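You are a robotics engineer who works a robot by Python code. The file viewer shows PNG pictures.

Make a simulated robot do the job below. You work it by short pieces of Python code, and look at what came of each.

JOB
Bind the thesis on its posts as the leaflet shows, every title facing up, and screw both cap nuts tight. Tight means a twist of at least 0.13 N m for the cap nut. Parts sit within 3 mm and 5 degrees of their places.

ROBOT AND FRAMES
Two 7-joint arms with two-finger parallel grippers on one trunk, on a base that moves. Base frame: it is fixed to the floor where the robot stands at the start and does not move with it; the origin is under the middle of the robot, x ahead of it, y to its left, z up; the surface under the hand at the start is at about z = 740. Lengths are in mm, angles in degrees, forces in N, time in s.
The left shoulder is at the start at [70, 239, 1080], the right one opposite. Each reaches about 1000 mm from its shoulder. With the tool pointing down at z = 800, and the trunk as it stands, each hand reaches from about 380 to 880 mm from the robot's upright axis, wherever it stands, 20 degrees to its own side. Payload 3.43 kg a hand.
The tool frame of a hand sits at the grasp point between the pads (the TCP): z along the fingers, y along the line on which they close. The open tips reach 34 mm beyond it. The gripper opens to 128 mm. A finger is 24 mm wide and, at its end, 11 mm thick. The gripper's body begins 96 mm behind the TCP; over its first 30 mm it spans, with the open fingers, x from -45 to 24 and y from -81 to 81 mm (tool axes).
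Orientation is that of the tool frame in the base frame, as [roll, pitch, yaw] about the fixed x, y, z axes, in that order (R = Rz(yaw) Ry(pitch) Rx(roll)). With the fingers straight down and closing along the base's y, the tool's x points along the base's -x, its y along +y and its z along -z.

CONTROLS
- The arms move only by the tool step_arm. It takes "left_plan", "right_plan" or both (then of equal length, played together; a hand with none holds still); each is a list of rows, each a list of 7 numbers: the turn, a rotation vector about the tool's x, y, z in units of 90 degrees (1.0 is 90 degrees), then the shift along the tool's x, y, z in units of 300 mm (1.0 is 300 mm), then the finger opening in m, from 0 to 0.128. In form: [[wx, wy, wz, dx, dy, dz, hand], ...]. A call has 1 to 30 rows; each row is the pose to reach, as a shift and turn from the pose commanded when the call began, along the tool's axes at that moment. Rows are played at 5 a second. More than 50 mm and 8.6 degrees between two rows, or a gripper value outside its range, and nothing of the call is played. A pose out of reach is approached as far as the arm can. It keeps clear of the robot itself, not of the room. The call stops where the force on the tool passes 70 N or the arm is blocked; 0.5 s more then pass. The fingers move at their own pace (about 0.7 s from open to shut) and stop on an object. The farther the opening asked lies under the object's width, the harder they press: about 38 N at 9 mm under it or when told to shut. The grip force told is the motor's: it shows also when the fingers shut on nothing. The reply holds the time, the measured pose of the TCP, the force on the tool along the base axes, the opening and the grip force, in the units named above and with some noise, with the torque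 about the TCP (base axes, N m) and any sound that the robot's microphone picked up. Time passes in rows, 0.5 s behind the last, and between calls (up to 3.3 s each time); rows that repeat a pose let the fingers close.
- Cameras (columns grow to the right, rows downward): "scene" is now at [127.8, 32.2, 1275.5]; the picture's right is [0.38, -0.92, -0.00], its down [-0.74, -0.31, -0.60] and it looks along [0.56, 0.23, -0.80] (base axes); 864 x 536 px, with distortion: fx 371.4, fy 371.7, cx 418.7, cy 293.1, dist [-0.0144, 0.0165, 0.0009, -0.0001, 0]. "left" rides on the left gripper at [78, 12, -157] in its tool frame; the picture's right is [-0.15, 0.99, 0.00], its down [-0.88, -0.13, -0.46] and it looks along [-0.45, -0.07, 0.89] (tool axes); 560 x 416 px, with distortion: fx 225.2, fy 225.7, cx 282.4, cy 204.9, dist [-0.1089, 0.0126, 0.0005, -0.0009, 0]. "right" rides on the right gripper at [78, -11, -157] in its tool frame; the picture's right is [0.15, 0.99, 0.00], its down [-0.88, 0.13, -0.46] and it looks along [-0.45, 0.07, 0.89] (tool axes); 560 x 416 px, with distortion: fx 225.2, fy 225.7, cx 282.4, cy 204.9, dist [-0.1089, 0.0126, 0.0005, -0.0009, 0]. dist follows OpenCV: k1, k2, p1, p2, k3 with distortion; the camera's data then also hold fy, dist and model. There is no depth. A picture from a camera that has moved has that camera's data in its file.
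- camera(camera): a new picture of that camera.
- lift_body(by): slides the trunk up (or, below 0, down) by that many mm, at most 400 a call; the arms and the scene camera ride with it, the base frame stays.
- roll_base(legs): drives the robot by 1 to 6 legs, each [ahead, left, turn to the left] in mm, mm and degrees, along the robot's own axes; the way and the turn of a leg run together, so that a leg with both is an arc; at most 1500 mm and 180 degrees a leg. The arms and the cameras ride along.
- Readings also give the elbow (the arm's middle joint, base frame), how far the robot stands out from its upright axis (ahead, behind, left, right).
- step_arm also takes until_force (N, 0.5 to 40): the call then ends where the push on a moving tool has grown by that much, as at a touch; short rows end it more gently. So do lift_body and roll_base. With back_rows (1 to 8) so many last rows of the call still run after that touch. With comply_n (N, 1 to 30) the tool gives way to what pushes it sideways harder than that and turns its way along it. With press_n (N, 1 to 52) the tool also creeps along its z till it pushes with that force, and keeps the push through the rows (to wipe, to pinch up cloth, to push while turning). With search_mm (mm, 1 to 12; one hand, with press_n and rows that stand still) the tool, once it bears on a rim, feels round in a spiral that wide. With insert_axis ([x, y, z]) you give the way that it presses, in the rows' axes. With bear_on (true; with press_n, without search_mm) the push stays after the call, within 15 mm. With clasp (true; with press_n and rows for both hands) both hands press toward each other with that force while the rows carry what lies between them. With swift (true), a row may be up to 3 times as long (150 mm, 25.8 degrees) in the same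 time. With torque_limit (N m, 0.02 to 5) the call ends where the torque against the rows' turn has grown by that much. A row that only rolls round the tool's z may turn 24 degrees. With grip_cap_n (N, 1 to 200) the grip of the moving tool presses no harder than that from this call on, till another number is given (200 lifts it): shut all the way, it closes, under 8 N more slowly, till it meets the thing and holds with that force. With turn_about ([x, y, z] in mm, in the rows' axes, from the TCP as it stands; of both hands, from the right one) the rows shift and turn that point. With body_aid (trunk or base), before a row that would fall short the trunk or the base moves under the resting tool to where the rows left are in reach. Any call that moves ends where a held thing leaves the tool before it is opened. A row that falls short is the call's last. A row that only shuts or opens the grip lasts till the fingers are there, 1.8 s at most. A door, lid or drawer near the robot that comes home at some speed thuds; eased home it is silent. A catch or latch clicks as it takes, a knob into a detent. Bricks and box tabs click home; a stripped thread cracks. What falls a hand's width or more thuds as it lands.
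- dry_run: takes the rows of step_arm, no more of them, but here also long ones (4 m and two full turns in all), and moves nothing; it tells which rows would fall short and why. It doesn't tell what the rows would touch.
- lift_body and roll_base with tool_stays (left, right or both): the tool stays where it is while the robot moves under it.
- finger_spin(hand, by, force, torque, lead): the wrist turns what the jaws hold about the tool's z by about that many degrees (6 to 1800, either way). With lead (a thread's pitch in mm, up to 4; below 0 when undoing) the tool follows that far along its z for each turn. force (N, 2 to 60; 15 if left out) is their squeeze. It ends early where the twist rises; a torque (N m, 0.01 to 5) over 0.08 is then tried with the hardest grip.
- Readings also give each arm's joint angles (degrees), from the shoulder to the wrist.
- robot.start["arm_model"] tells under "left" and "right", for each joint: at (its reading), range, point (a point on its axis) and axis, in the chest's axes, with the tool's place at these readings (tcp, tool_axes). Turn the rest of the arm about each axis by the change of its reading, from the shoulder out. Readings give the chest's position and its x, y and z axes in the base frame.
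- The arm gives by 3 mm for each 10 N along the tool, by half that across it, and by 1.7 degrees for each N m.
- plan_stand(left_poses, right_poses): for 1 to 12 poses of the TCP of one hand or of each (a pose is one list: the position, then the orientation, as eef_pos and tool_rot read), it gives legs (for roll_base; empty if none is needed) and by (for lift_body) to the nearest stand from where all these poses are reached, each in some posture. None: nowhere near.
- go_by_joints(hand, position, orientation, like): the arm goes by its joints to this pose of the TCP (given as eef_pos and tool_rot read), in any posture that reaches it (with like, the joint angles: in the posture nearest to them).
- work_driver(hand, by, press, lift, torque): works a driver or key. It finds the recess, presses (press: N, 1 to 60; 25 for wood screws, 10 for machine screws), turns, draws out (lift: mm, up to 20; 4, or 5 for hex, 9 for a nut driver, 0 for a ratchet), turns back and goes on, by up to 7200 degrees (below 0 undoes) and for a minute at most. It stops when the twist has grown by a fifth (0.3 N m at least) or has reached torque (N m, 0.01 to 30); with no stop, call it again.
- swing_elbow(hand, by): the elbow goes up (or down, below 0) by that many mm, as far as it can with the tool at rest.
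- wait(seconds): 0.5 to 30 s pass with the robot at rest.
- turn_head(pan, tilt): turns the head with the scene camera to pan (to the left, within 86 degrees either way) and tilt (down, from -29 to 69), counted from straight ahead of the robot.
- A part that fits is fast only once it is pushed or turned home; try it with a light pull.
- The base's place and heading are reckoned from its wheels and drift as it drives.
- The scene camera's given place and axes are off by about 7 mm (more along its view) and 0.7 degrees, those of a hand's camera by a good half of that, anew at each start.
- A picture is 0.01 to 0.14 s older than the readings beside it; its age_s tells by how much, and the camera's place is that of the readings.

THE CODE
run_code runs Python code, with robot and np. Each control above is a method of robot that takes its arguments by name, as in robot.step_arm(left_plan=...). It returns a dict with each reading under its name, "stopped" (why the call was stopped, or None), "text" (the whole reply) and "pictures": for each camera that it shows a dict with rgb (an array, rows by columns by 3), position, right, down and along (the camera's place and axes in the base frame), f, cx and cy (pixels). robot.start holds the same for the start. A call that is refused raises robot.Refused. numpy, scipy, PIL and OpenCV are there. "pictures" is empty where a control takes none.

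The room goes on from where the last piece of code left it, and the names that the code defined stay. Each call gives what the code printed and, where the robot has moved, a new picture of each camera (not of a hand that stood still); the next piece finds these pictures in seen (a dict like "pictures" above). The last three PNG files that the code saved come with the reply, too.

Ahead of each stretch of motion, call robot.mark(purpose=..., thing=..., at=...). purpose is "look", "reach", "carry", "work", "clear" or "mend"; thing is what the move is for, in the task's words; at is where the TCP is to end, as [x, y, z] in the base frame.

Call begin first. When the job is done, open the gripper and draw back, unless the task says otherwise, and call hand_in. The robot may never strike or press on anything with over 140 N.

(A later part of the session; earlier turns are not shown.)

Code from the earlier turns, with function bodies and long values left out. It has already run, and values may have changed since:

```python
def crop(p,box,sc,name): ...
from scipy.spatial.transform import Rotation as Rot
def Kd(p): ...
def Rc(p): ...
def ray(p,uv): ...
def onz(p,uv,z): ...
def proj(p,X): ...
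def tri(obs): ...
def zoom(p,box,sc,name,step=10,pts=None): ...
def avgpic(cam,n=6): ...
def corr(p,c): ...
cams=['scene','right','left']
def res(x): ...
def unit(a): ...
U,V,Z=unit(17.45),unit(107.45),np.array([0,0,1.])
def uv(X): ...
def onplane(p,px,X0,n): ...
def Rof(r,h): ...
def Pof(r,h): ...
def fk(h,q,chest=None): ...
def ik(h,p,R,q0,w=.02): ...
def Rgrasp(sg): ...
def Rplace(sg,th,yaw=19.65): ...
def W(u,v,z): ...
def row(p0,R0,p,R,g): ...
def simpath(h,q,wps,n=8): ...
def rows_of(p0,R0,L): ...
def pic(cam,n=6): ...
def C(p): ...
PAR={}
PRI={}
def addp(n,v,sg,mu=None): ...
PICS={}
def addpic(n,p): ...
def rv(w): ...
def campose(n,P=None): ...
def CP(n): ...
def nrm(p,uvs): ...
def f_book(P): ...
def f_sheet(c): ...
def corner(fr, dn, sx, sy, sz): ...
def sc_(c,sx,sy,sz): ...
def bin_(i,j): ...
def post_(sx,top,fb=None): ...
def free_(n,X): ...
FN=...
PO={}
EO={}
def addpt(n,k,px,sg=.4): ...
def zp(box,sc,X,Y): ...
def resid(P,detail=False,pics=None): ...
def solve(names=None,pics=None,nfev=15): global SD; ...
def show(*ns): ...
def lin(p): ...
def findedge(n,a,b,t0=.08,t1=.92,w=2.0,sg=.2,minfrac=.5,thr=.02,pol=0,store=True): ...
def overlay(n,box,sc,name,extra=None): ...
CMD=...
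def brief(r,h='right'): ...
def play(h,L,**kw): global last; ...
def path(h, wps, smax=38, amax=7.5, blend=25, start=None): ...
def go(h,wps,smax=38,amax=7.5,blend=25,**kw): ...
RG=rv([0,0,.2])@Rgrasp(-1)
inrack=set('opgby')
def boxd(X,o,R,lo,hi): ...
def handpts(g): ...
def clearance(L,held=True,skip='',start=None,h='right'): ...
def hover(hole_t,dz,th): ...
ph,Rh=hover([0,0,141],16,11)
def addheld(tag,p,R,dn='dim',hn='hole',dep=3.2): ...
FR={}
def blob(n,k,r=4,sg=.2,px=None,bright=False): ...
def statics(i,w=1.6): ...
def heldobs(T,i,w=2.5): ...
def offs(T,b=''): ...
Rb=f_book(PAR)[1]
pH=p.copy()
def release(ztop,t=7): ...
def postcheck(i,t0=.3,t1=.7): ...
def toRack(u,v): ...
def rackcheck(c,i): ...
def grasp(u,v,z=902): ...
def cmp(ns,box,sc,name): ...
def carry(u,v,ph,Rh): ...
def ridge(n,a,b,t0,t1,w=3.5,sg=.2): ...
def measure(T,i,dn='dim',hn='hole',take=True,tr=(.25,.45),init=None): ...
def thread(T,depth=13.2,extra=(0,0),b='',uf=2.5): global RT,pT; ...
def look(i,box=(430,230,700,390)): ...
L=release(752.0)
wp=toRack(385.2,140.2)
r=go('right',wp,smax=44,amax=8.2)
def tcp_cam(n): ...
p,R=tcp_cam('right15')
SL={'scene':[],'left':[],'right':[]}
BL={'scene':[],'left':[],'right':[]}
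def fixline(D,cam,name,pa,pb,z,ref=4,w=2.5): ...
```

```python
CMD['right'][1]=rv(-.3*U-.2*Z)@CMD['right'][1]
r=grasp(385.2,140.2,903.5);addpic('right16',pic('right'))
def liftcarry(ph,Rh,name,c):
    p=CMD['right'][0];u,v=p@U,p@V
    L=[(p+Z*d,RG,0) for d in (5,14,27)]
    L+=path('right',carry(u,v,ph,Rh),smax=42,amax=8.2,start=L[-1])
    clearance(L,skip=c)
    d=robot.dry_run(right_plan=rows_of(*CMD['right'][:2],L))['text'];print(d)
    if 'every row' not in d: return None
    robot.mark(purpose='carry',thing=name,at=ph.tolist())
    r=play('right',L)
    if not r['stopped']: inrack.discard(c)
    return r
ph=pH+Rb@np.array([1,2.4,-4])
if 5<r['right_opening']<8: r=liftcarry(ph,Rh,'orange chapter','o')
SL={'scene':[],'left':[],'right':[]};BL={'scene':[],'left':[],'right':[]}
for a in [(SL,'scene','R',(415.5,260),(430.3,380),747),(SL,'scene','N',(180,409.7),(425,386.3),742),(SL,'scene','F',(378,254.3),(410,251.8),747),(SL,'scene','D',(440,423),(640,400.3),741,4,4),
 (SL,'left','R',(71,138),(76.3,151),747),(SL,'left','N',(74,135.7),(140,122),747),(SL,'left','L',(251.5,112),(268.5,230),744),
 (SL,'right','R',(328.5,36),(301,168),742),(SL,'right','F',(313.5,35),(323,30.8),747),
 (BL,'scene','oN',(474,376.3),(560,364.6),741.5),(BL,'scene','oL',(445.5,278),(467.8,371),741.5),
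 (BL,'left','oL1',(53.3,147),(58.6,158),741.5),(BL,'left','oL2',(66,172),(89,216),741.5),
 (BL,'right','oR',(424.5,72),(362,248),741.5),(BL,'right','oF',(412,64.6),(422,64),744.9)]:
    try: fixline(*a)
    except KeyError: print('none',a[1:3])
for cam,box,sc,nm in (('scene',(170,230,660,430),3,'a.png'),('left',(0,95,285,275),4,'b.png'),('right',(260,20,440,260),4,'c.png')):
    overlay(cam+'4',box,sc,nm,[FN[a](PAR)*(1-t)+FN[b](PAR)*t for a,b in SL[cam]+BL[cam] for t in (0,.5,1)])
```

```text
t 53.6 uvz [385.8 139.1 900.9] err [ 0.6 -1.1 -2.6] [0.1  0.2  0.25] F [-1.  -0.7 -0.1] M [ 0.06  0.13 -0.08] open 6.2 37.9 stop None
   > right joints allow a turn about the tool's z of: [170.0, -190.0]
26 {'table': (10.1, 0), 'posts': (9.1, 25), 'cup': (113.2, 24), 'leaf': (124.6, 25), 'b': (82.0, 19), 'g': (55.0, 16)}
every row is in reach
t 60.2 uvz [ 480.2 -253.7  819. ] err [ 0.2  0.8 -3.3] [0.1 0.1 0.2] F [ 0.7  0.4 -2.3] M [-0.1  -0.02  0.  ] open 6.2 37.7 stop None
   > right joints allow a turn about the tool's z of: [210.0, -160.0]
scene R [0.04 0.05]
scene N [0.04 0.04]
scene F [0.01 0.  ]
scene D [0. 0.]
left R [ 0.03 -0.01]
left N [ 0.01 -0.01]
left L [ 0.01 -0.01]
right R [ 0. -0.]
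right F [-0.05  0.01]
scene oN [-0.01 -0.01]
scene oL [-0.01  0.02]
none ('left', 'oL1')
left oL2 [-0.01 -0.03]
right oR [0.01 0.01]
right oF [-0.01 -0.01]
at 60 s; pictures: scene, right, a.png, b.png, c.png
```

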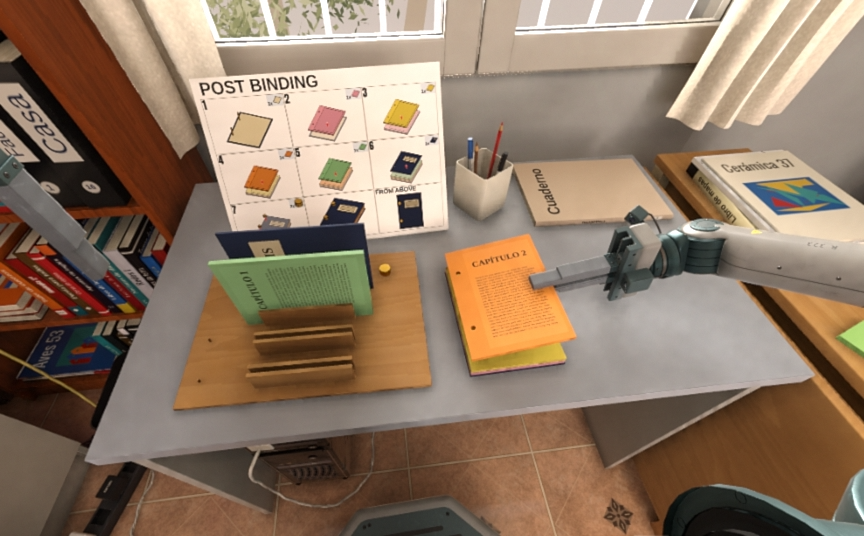

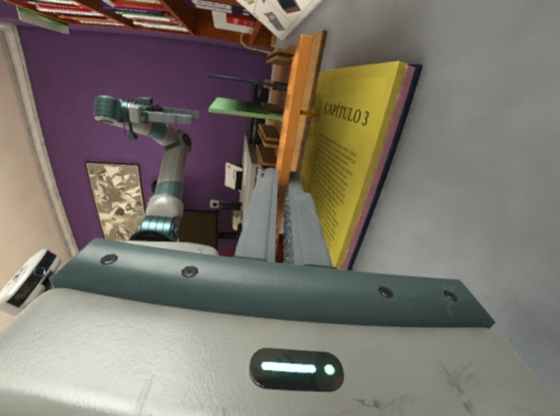

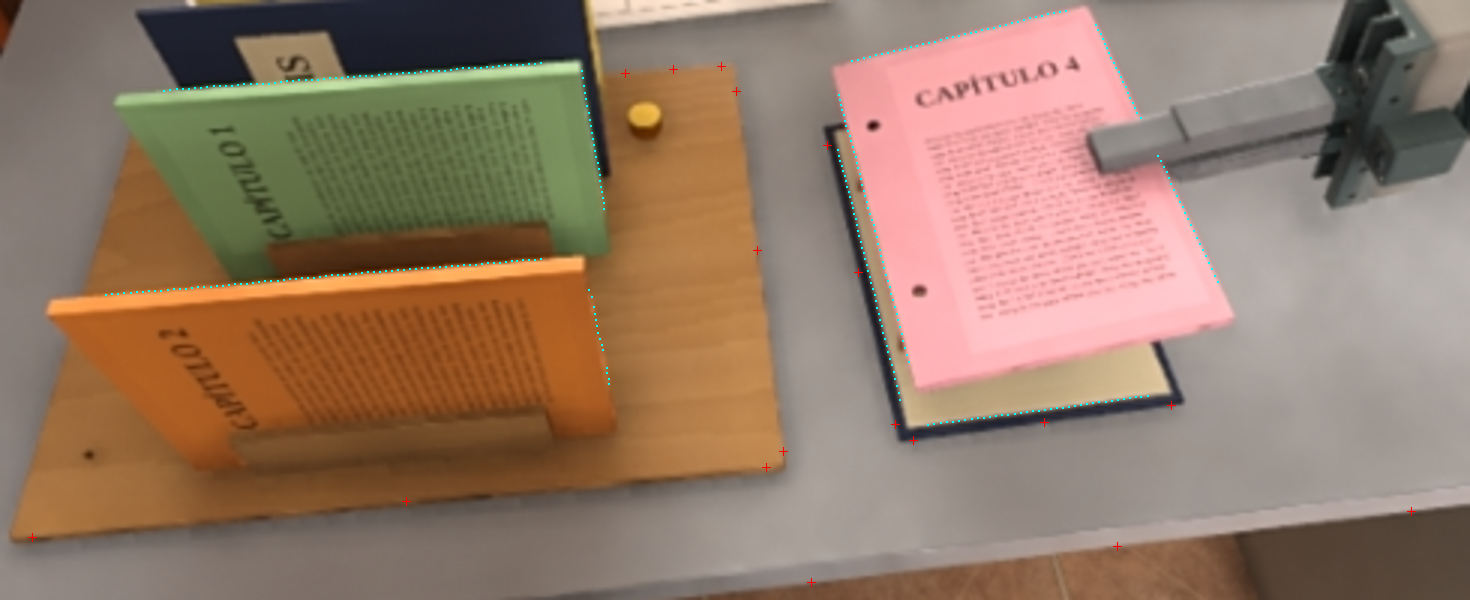

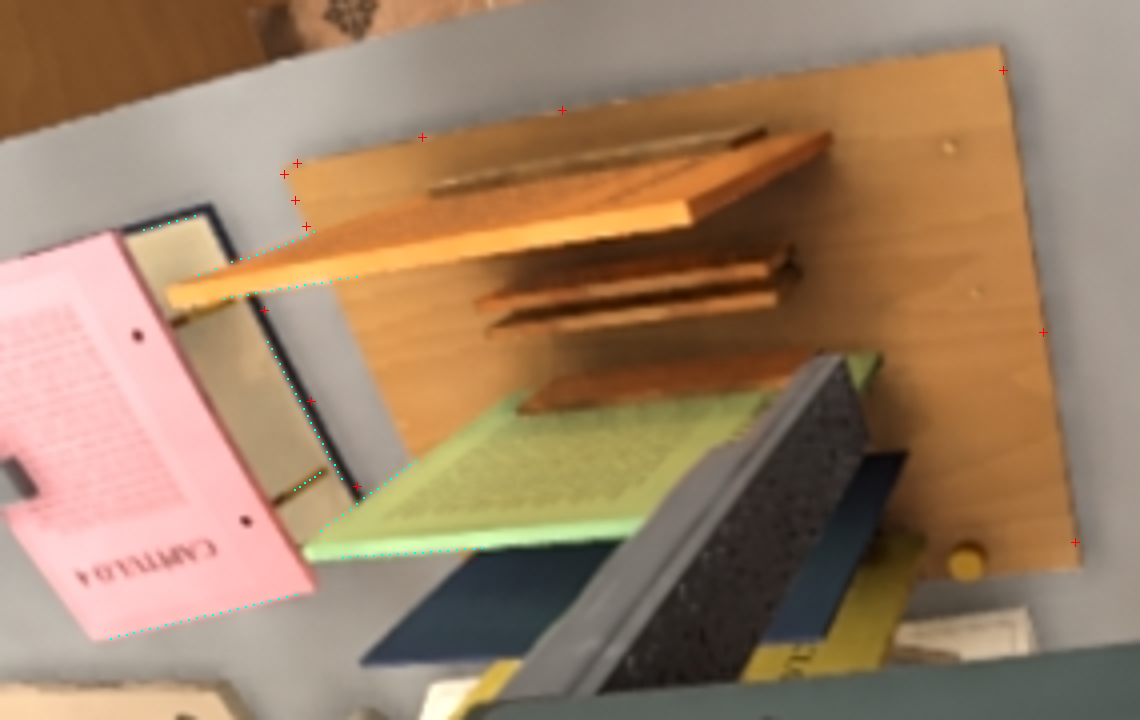

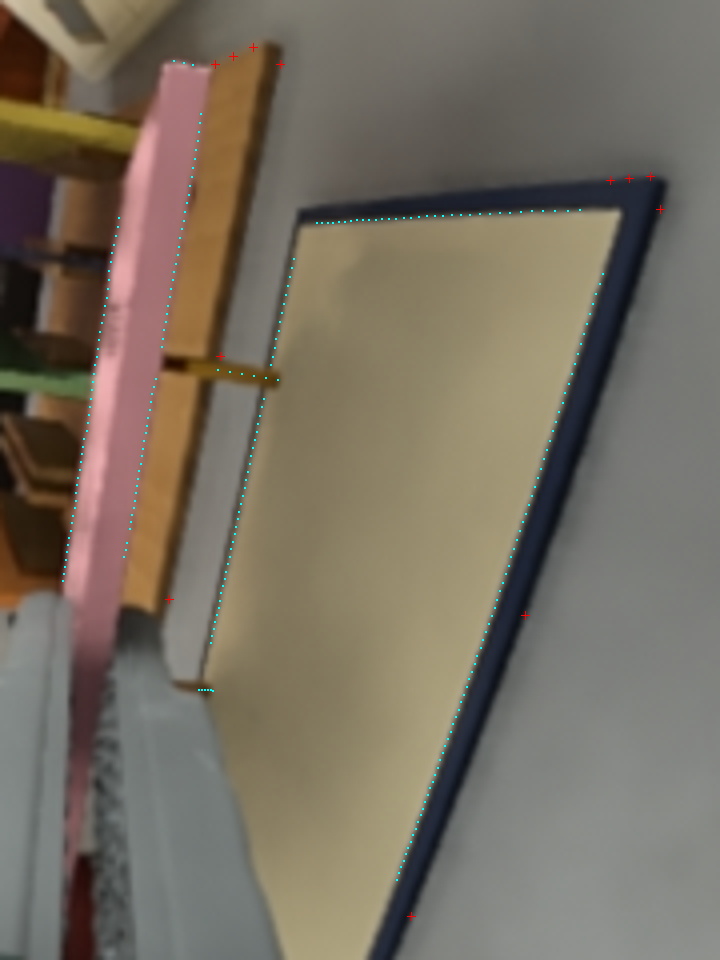

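```python
book0=PAR['book'].copy();o_,R_=f_book(PAR)
for cam in BL:
    for ab in BL[cam]:
        for k in ab: FN[k]=(lambda x:lambda P:f_book(P)[0]+f_book(P)[1]@x)((FN[k](PAR)-o_)@R_)
def statics(i,w=1.6):
    for cam in cams:
        n=cam+str(i)
        if n not in PICS: continue
        for a,b in SL[cam]: findedge(n,a,b,0,.5 if a=='rightRa' else 1,w=w,sg=.15 if cam!='right' else .3)
        for a,b in BL[cam]: findedge(n,a,b,0 if 'oF' not in a else .4,1,w=w+.5,sg=.25 if cam!='right' else .4)
def measure(T,i,prev,tp,dn='dim',hn='hole',take=True,tr=(.25,.45),init=None,ho=None):
    ho=ho or heldobs
    ns=[c+str(i) for c in cams];ps=[c+str(prev) for c in cams[::2]];vs=['d_'+n for n in ns+ps]+['h_'+T,'book']
    PRI['book']=(PAR['book'].copy(),np.array([.6,.6,.01,.2]))
    for n in ns+ps:
        c=n.rstrip('0123456789')
        if take and n in ns: addpic(n,pic(c))
        addp('d_'+n,PAR['d_'+c+'4'].copy(),[.4,.4,.4,.06,.06,.06] if c=='right' else [.3,.3,.3,.04,.04,.04])
    for D in (PO,EO):
        for k in [k for k in D if k[0] in ns+ps]: D.pop(k)
    o4,R4=campose('right4');o1,R1=campose(ns[1]);oP,RP=FR['P'](PAR);M=R1@R4.T
    addheld(T,o1+M@(oP-o4),M@RP@np.array([[1,0,0],[0,0,1],[0,-1,0.]]),dn,hn,0)
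    if init is not None: PAR['h_'+T]=np.array(init,float)
    statics(i);statics(prev)
    for n in ps:
        for d in 'FN': ridge(n,'p'+d+'b','p'+d+'t',*tp)
    ho(T,i,3);solve(vs,ns+ps);ho(T,i,1.5)
    if tr: print('post',ridge(ns[1],'pFb','pFt',*tr,4.5))
    solve(vs,ns+ps);show(*vs);print('book shift',((PAR['book'][:3]-book0[:3])@Rb).round(2),PAR['book'][3]-book0[3])
    for k,v in resid(PAR,True,ns+ps).items():
        if np.abs(v).max()>.4 or k[1][1]=='h' or k[1][0]=='p': print(k,v.round(2))
    offs(T)
    overlay(ns[0],(430,230,600,390),6,'a.png',[FN[T+'h'+d+'t'](PAR) for d in 'NF']);overlay(ns[1],(260,20,440,200),5,'b.png',[FN[k](PAR) for k in ['pFt','pFb','pNb',T+'hFm']]);overlay(ns[2],(0,130,130,260),6,'c.png',[FN[k](PAR) for k in ['pFt','pNt',T+'hFt',T+'hNt']])
measure('O',17,14,(.48,.78),tr=(.42,.6))
```

```text
S [0.28 0.49] [-0.2  -0.21] [0.06 0.04] [0.56 0.81] (array([457.62, 272.59]), array([-0.01, -0.71])) (array([472.89, 327.43]), array([ 0.19, -0.65]))
R [-1.2  -0.97] [-1.13 -1.13] [-0.07  0.05]
L [1.01 0.9 ] (array([ 65.14, 223.98]), array([0.47, 0.81])) (array([ 38.79, 178.21]), array([0.95, 1.03]))
chi2 153.0 n 74 it 3
S [-0.13 -0.04] [-0.06 -0.09] [0.33 0.33] [-0.09  0.04] (array([457.63, 272.59]), array([-0.12, -0.05])) (array([472.89, 327.43]), array([0.07, 0.12]))
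R [-0.06  0.08] [-0.1 -0.1] [-0.1   0.06]
L [0.09 0.01] (array([ 65.14, 223.98]), array([-0.3 , -0.02])) (array([ 38.79, 178.21]), array([0.08, 0.07]))
post (-0.18, 4.7)
chi2 152.8 n 75 it 1
d_scene17 [-0.05  0.01  0.01  0.01 -0.02  0.01] +- [0.25 0.24 0.24 0.02 0.02 0.02]
d_right17 [ 0.55 -0.28 -0.58 -0.03  0.11 -0.07] +- [0.26 0.28 0.29 0.04 0.05 0.05]
d_left17 [-0.28  0.22 -0.07  0.   -0.05 -0.  ] +- [0.23 0.25 0.25 0.03 0.02 0.03]
d_scene14 [-0.05  0.06 -0.02 -0.   -0.01  0.01] +- [0.25 0.25 0.26 0.02 0.02 0.02]
d_left14 [-0.23  0.47 -0.45 -0.02 -0.08 -0.08] +- [0.23 0.25 0.25 0.03 0.02 0.03]
h_O [ 1.46 -0.32 -0.85  0.28 -0.09  0.01] +- [0.21 0.22 0.23 0.1  0.12 0.09]
book [487.48  29.23 744.92  20.18] +- [0.21 0.19 0.01 0.09]
book shift [ 0.55 -0.42  0.  ] 0.15327085279944797
('scene17', 'OhFt') [0.13 0.04]
('scene17', 'OhNt') [-0.07 -0.13]
('left17', 'OhFt') [0.42 0.01]
('left17', 'OhNt') [-0.12 -0.08]
('scene17', 'sceneRa', 'sceneRb') [-0.05  0.45]
('scene17', 'sceneoNa', 'sceneoNb') [-1.25 -1.18]
('scene17', 'sceneoLa', 'sceneoLb') [-1.6  -1.45]
('right17', 'rightoFa', 'rightoFb') [0.2  0.59]
('scene14', 'sceneoNa', 'sceneoNb') [-1.22 -1.09]
('scene14', 'pFb', 'pFt') [0.01]
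('scene14', 'pNb', 'pNt') [0.13]
('left14', 'pFb', 'pFt') [0.27]
('left14', 'pNb', 'pNt') [0.29]
('right17', 'pFb', 'pFt') [-0.07]
t [array([ 1.13,  3.01, 12.17]), array([ 1.13,  3.19, 11.93])]
m [array([1.12, 2.32, 8.59]), array([1.12, 2.5 , 8.35])]
b [array([1.11, 1.63, 5.02]), array([1.11, 1.81, 4.77])]
tilt [ -0.13 -10.91]
at 60 s; pictures: a.png, b.png, c.png
```

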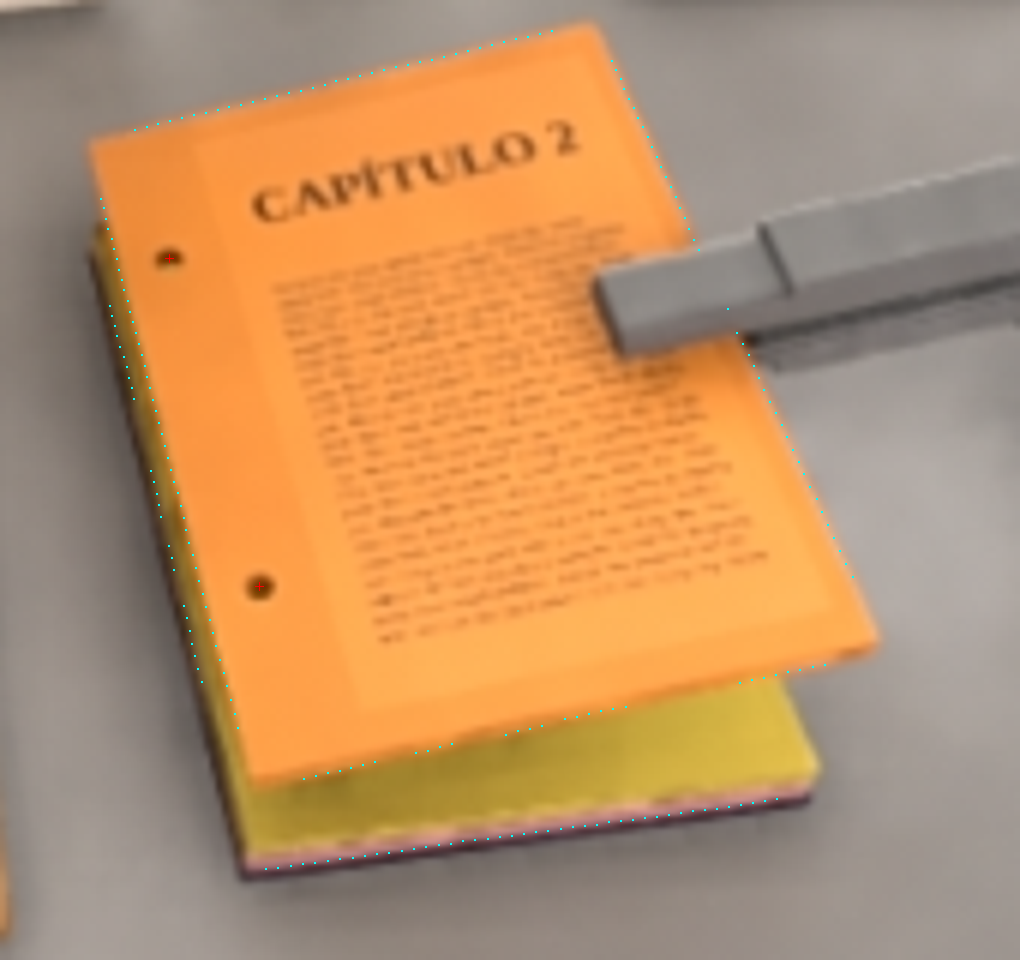

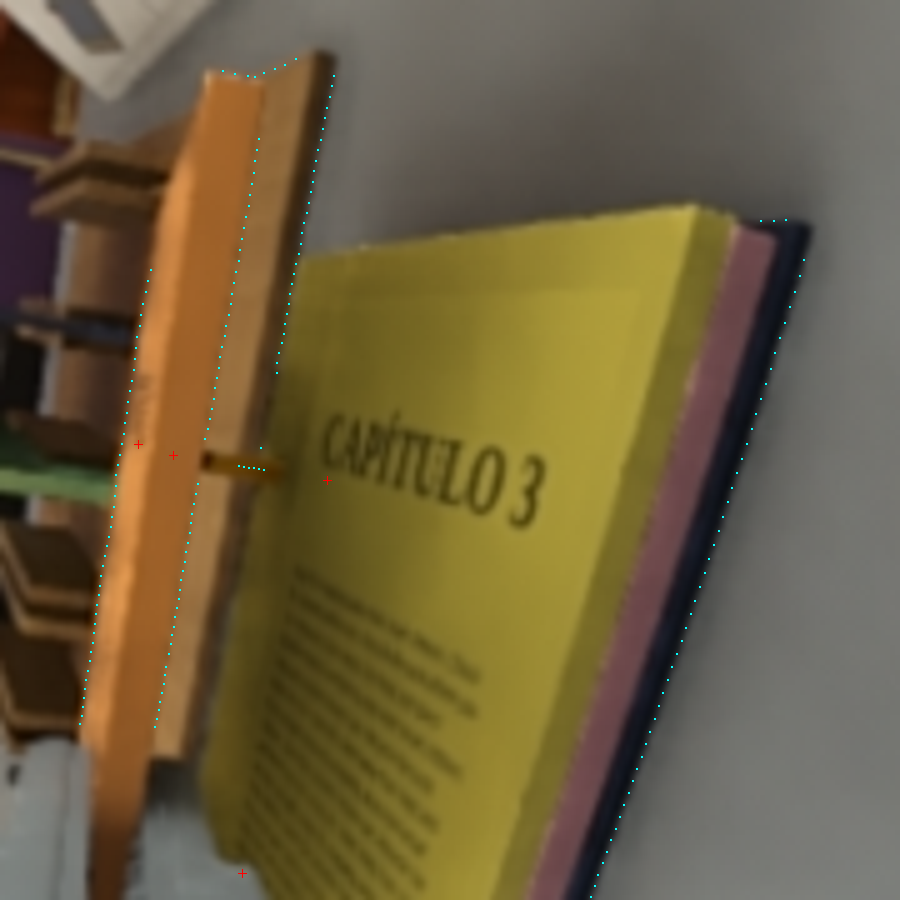

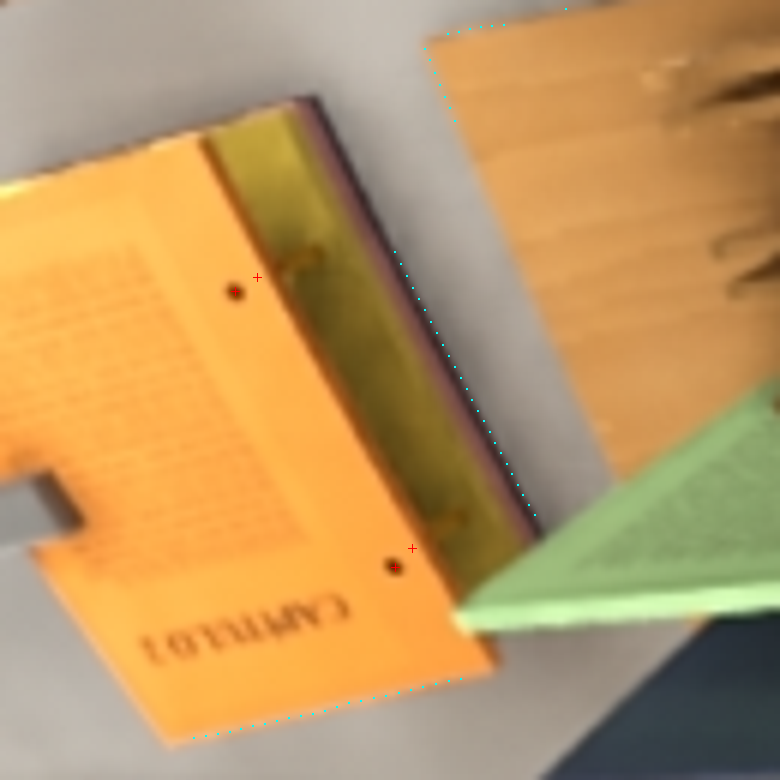

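```python
BL['scene']=[];PAR['book']=book0.copy()
import io,contextlib
with contextlib.redirect_stdout(io.StringIO()): measure('O',17,14,(.48,.78),tr=(.42,.6),take=False)
print('book shift',((PAR['book'][:3]-book0[:3])@Rb).round(2),PAR['book'][3]-book0[3]);offs('O')
d=(FN['OhFb'](PAR)-FN['pFt'](PAR))@Rb
assert np.abs(d-[1.1,1.8,4.8]).max()<.8
r=thread('O',depth=14);look(18)
```

```text
book shift [-0.15  0.13 -0.  ] 0.154588181725817
t [array([ 1.67,  2.52, 12.41]), array([ 1.67,  2.46, 12.14])]
m [array([1.66, 1.83, 8.83]), array([1.66, 1.77, 8.56])]
b [array([1.65, 1.14, 5.26]), array([1.65, 1.08, 4.99])]
tilt [ -0.14 -10.95]
t 62.5 uvz [ 477.9 -256.1  801. ] err [-0.6  0.3 -2.2] [0.1  0.1  0.16] F [-0.8 -0.3 -2.2] M [-0.13  0.03 -0.01] open 6.2 38.1 stop None
   > right joints allow a turn about the tool's z of: [220.0, -160.0]
at 63 s; pictures: scene, right, a.png, b.png, c.png
```

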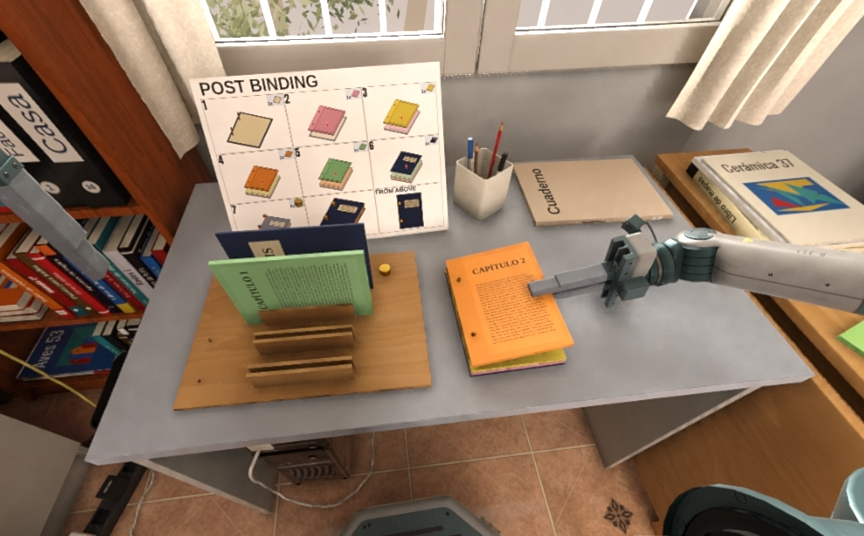

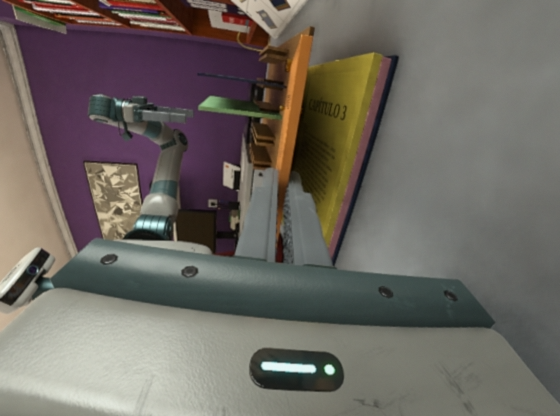

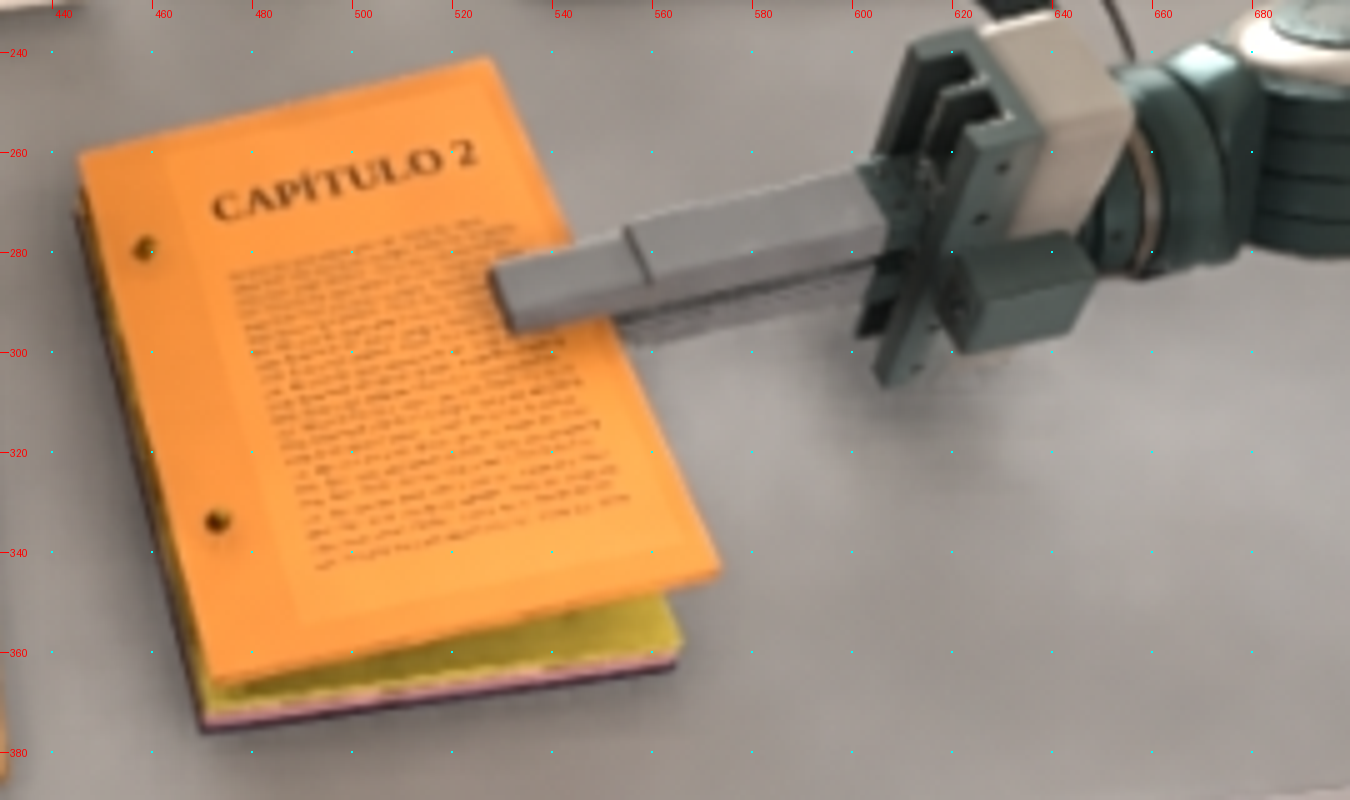

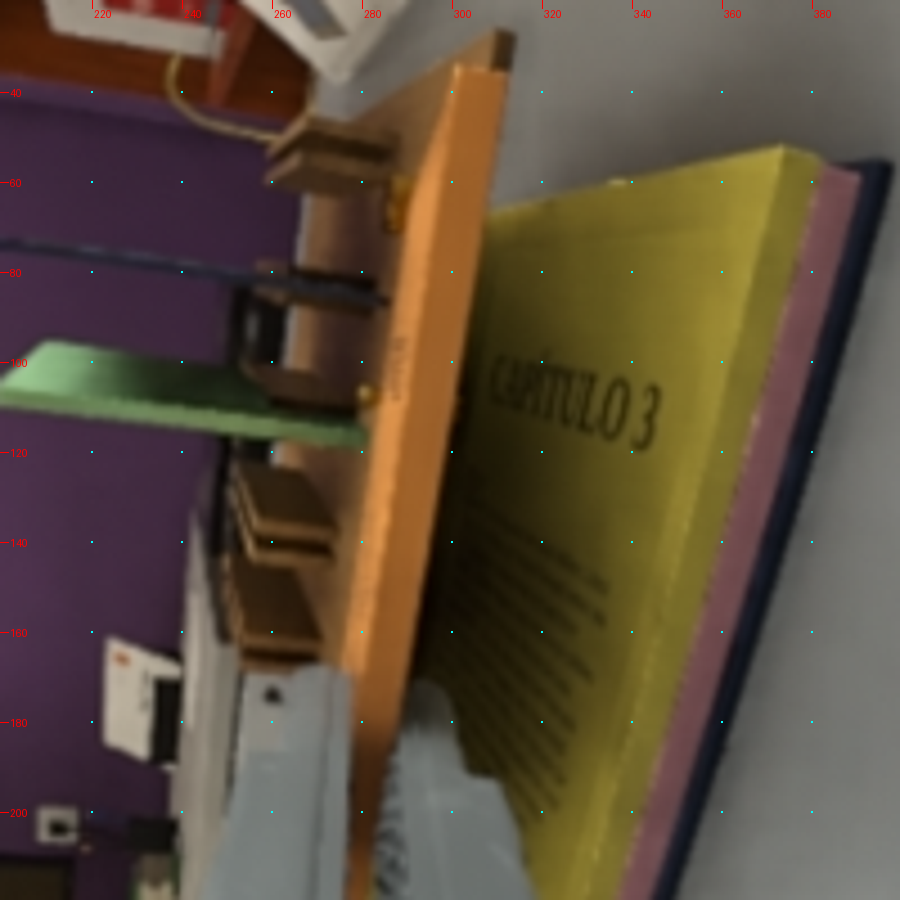

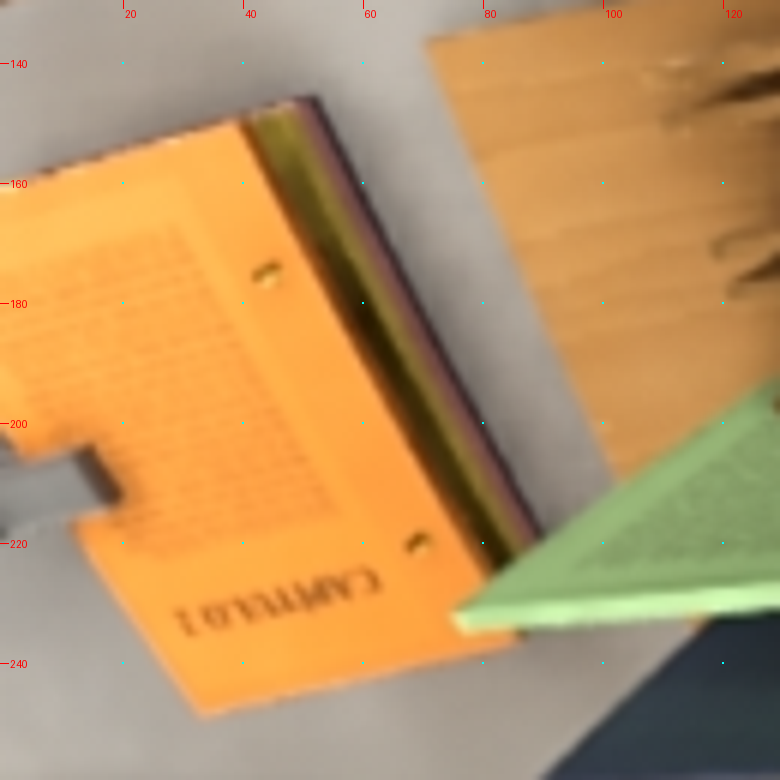

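```python
CMD['right'][0]=CMD['right'][0]+W(0,0,-2);pH2=pT-Z*2;RH2=RT
L=release(759.1)
robot.mark(purpose='clear',thing='orange chapter',at=L[-1][0].tolist())
r=play('right',L);look(19)
```

```text
t 65.8 uvz [ 480.3 -302.1  827.6] err [-0.3 -0.3 -1.3] [ 0.11 -0.2  -0.14] F [-1.2 -0.5 -0.3] M [-0.02 -0.03  0.  ] open 46.9 0.1 stop None
   > right joints allow a turn about the tool's z of: [170.0, -180.0]
at 66 s; pictures: scene, right, a.png, b.png, c.png
```

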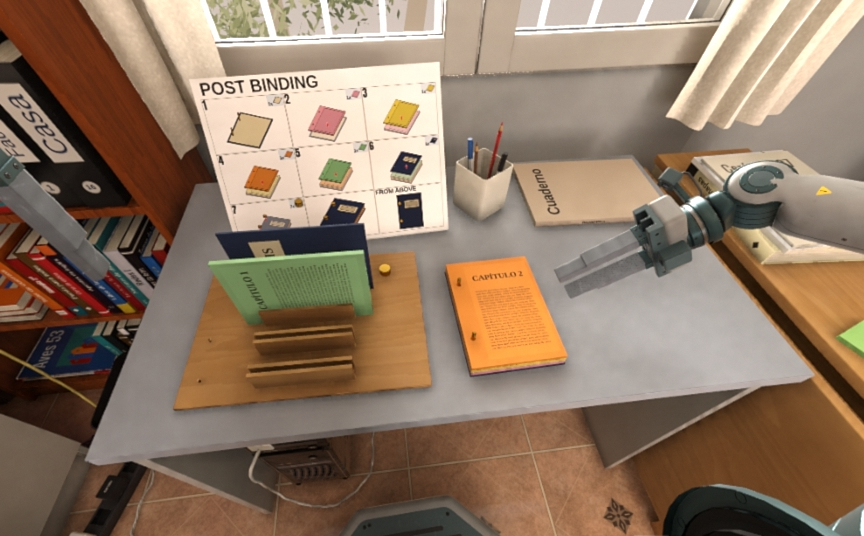

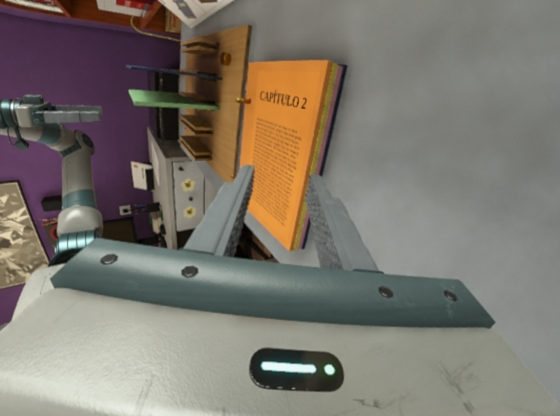

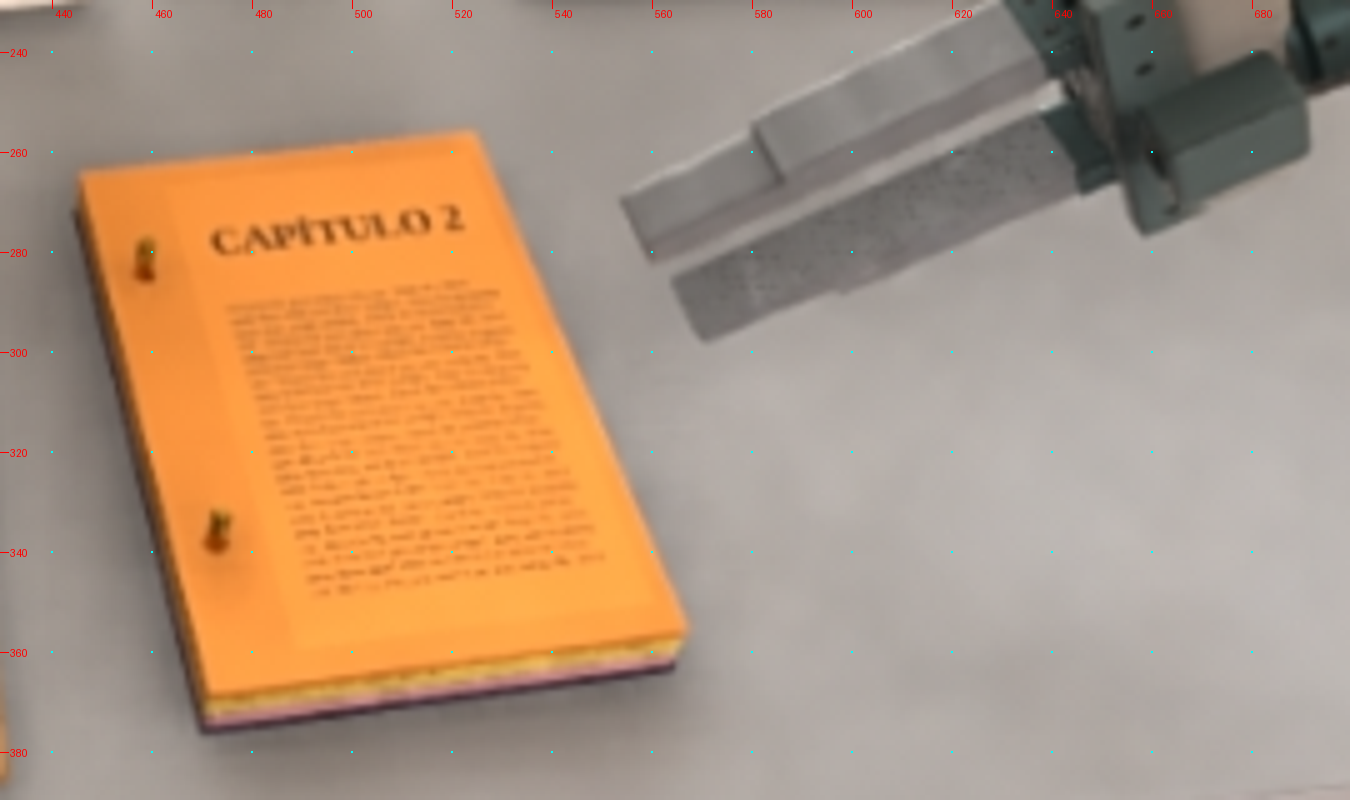

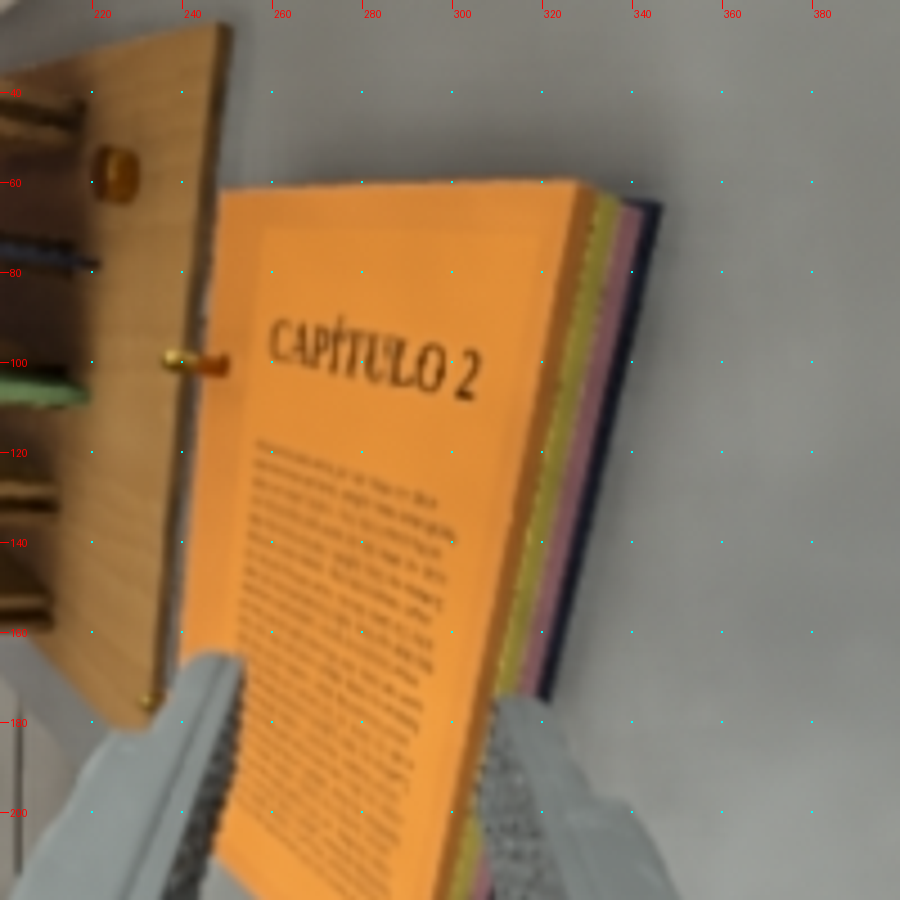

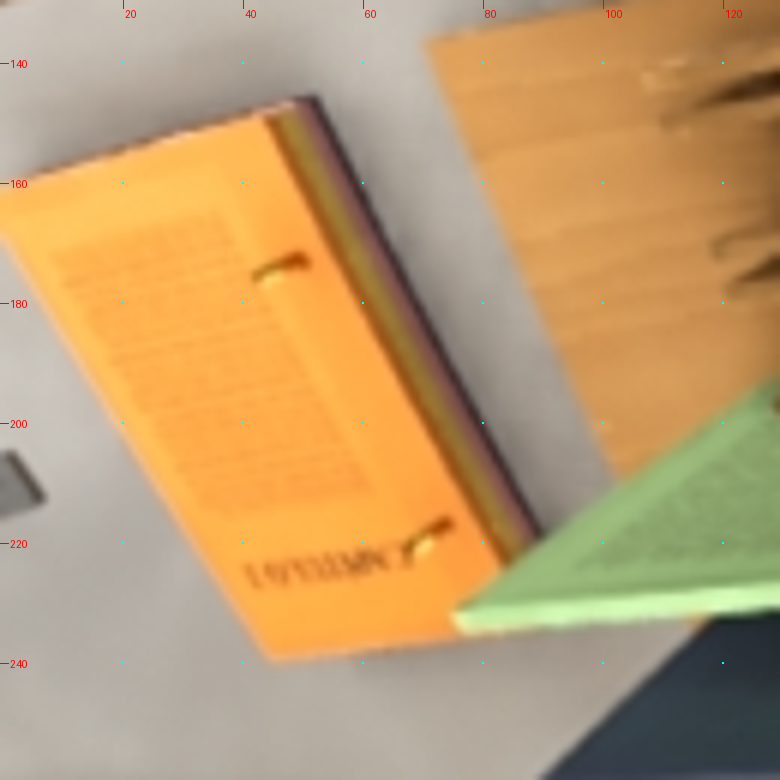

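```python
u,v=494.6,140.0;pg=W(u,v,902.5)
wp=toRack(u,v);wp[-1]=(W(u,v,935),RG,34)
L=path('right',wp,smax=44,amax=8.2)+[(W(u,v,920),RG,30),(W(u,v,907),RG,25),(pg,RG,21),(pg,RG,12),(pg,RG,0),(pg,RG,0),(pg,RG,0)]
clearance(L[:-4],held=False);d=robot.dry_run(right_plan=rows_of(*CMD['right'][:2],L))['text'];assert 'every row' in d,d
robot.mark(purpose='reach',thing='green chapter',at=pg.tolist())
r=play('right',L);addpic('right20',pic('right'))
ph=pH2+Z*7
if not r['stopped'] and 5<r['right_opening']<8 and np.linalg.norm(r['right_force'])<5:
    r=liftcarry(ph,RH2,'green chapter','g')
    if r and not r['stopped']: measure('G',21,19,(.62,.78),tr=(.58,.68))
```

```text
21 {'table': (44.0, 0), 'posts': (123.3, 3), 'cup': (129.9, 3), 'leaf': (214.6, 20), 'b': (24.2, 17), 'g': (6.9, 20)}
t 71.9 uvz [495.  141.1 904.3] err [0.4 1.1 1.8] [0.4  0.1  0.15] F [-1.2  1.1  1.7] M [ 0.02  0.18 -0.02] open 6.1 38.3 stop None
   > right joints allow a turn about the tool's z of: [190.0, -180.0]
26 {'table': (9.1, 0), 'posts': (8.7, 25), 'cup': (114.7, 24), 'leaf': (126.0, 25), 'b': (33.7, 0)}
every row is in reach
t 78.4 uvz [ 477.9 -254.7  822.3] err [-0.6  0.9  0.1] [ 0.2   0.01 -0.14] F [ 0.5  0.  -0.7] M [-0.16 -0.   -0.01] open 6.1 37.5 stop None
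   > right joints allow a turn about the tool's z of: [210.0, -160.0]
S [-0.27 -0.32] [1.08 0.77] [1.43 1.11] [-0.61 -0.78] (array([458.22, 273.52]), array([-0.99,  0.8 ])) (array([473.55, 328.48]), array([-0.56,  0.83]))
R [-0.6 -0.8] [2.27 2.23] [-0.   0.1]
L [ 0.29 -0.07] (array([ 63.82, 223.15]), array([ 0.66, -0.32])) (array([ 37.03, 177.23]), array([ 0.65, -0.14]))
chi2 52.6 n 66 it 3
S [-0.01  0.03] [-0.11 -0.13] [0.32 0.3 ] [-0.   -0.02] (array([458.22, 273.52]), array([-0.05,  0.1 ])) (array([473.55, 328.48]), array([ 0.04, -0.02]))
R [ 0.06 -0.09] [-0.04  0.14] [-0.07  0.15]
L [ 0.09 -0.08] (array([ 63.82, 223.15]), array([-0.11, -0.08])) (array([ 37.03, 177.23]), array([0.05, 0.16]))
post (0.38, 4.4)
chi2 53.7 n 67 it 1
d_scene21 [ 0.05 -0.01  0.06  0.01  0.   -0.  ] +- [0.25 0.24 0.24 0.02 0.02 0.02]
d_right21 [ 0.    0.05  0.01 -0.04  0.07 -0.01] +- [0.27 0.28 0.3  0.04 0.05 0.05]
d_left21 [-0.25  0.13 -0.12  0.01 -0.04 -0.  ] +- [0.23 0.25 0.25 0.03 0.02 0.03]
d_scene19 [-0.07 -0.02  0.02  0.   -0.01 -0.01] +- [0.25 0.25 0.26 0.02 0.02 0.02]
d_left19 [-0.23  0.19 -0.08  0.   -0.04  0.  ] +- [0.24 0.25 0.25 0.03 0.02 0.03]
h_G [-0.57  1.46 -0.25  0.25 -0.11  0.32] +- [0.21 0.22 0.23 0.1  0.12 0.09]
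book [486.65  29.34 744.92  20.14] +- [0.24 0.19 0.01 0.14]
book shift [-0.19 -0.03 -0.  ] 0.11060535572402941
('scene21', 'GhFt') [ 0.05 -0.1 ]
('scene21', 'GhNt') [-0.05  0.03]
('left21', 'GhFt') [0.13 0.09]
('left21', 'GhNt') [-0.1 -0.2]
('right21', 'rightRa', 'rightRb') [-0.04  0.46]
('left19', 'leftNa', 'leftNb') [ 0.69 -0.12]
('scene19', 'pFb', 'pFt') [0.09]
('scene19', 'pNb', 'pNt') [0.07]
('left19', 'pFb', 'pFt') [0.16]
('left19', 'pNb', 'pNt') [-0.03]
('right21', 'pFb', 'pFt') [0.1]
t [array([-1.59,  2.36, 14.27]), array([-1.59,  2.62, 13.96])]
m [array([-1.6 ,  1.68, 10.7 ]), array([-1.6 ,  1.93, 10.38])]
b [array([-1.61,  1.  ,  7.12]), array([-1.61,  1.25,  6.8 ])]
tilt [ -0.16 -10.77]
at 78 s; pictures: scene, right, a.png, b.png, c.png
```

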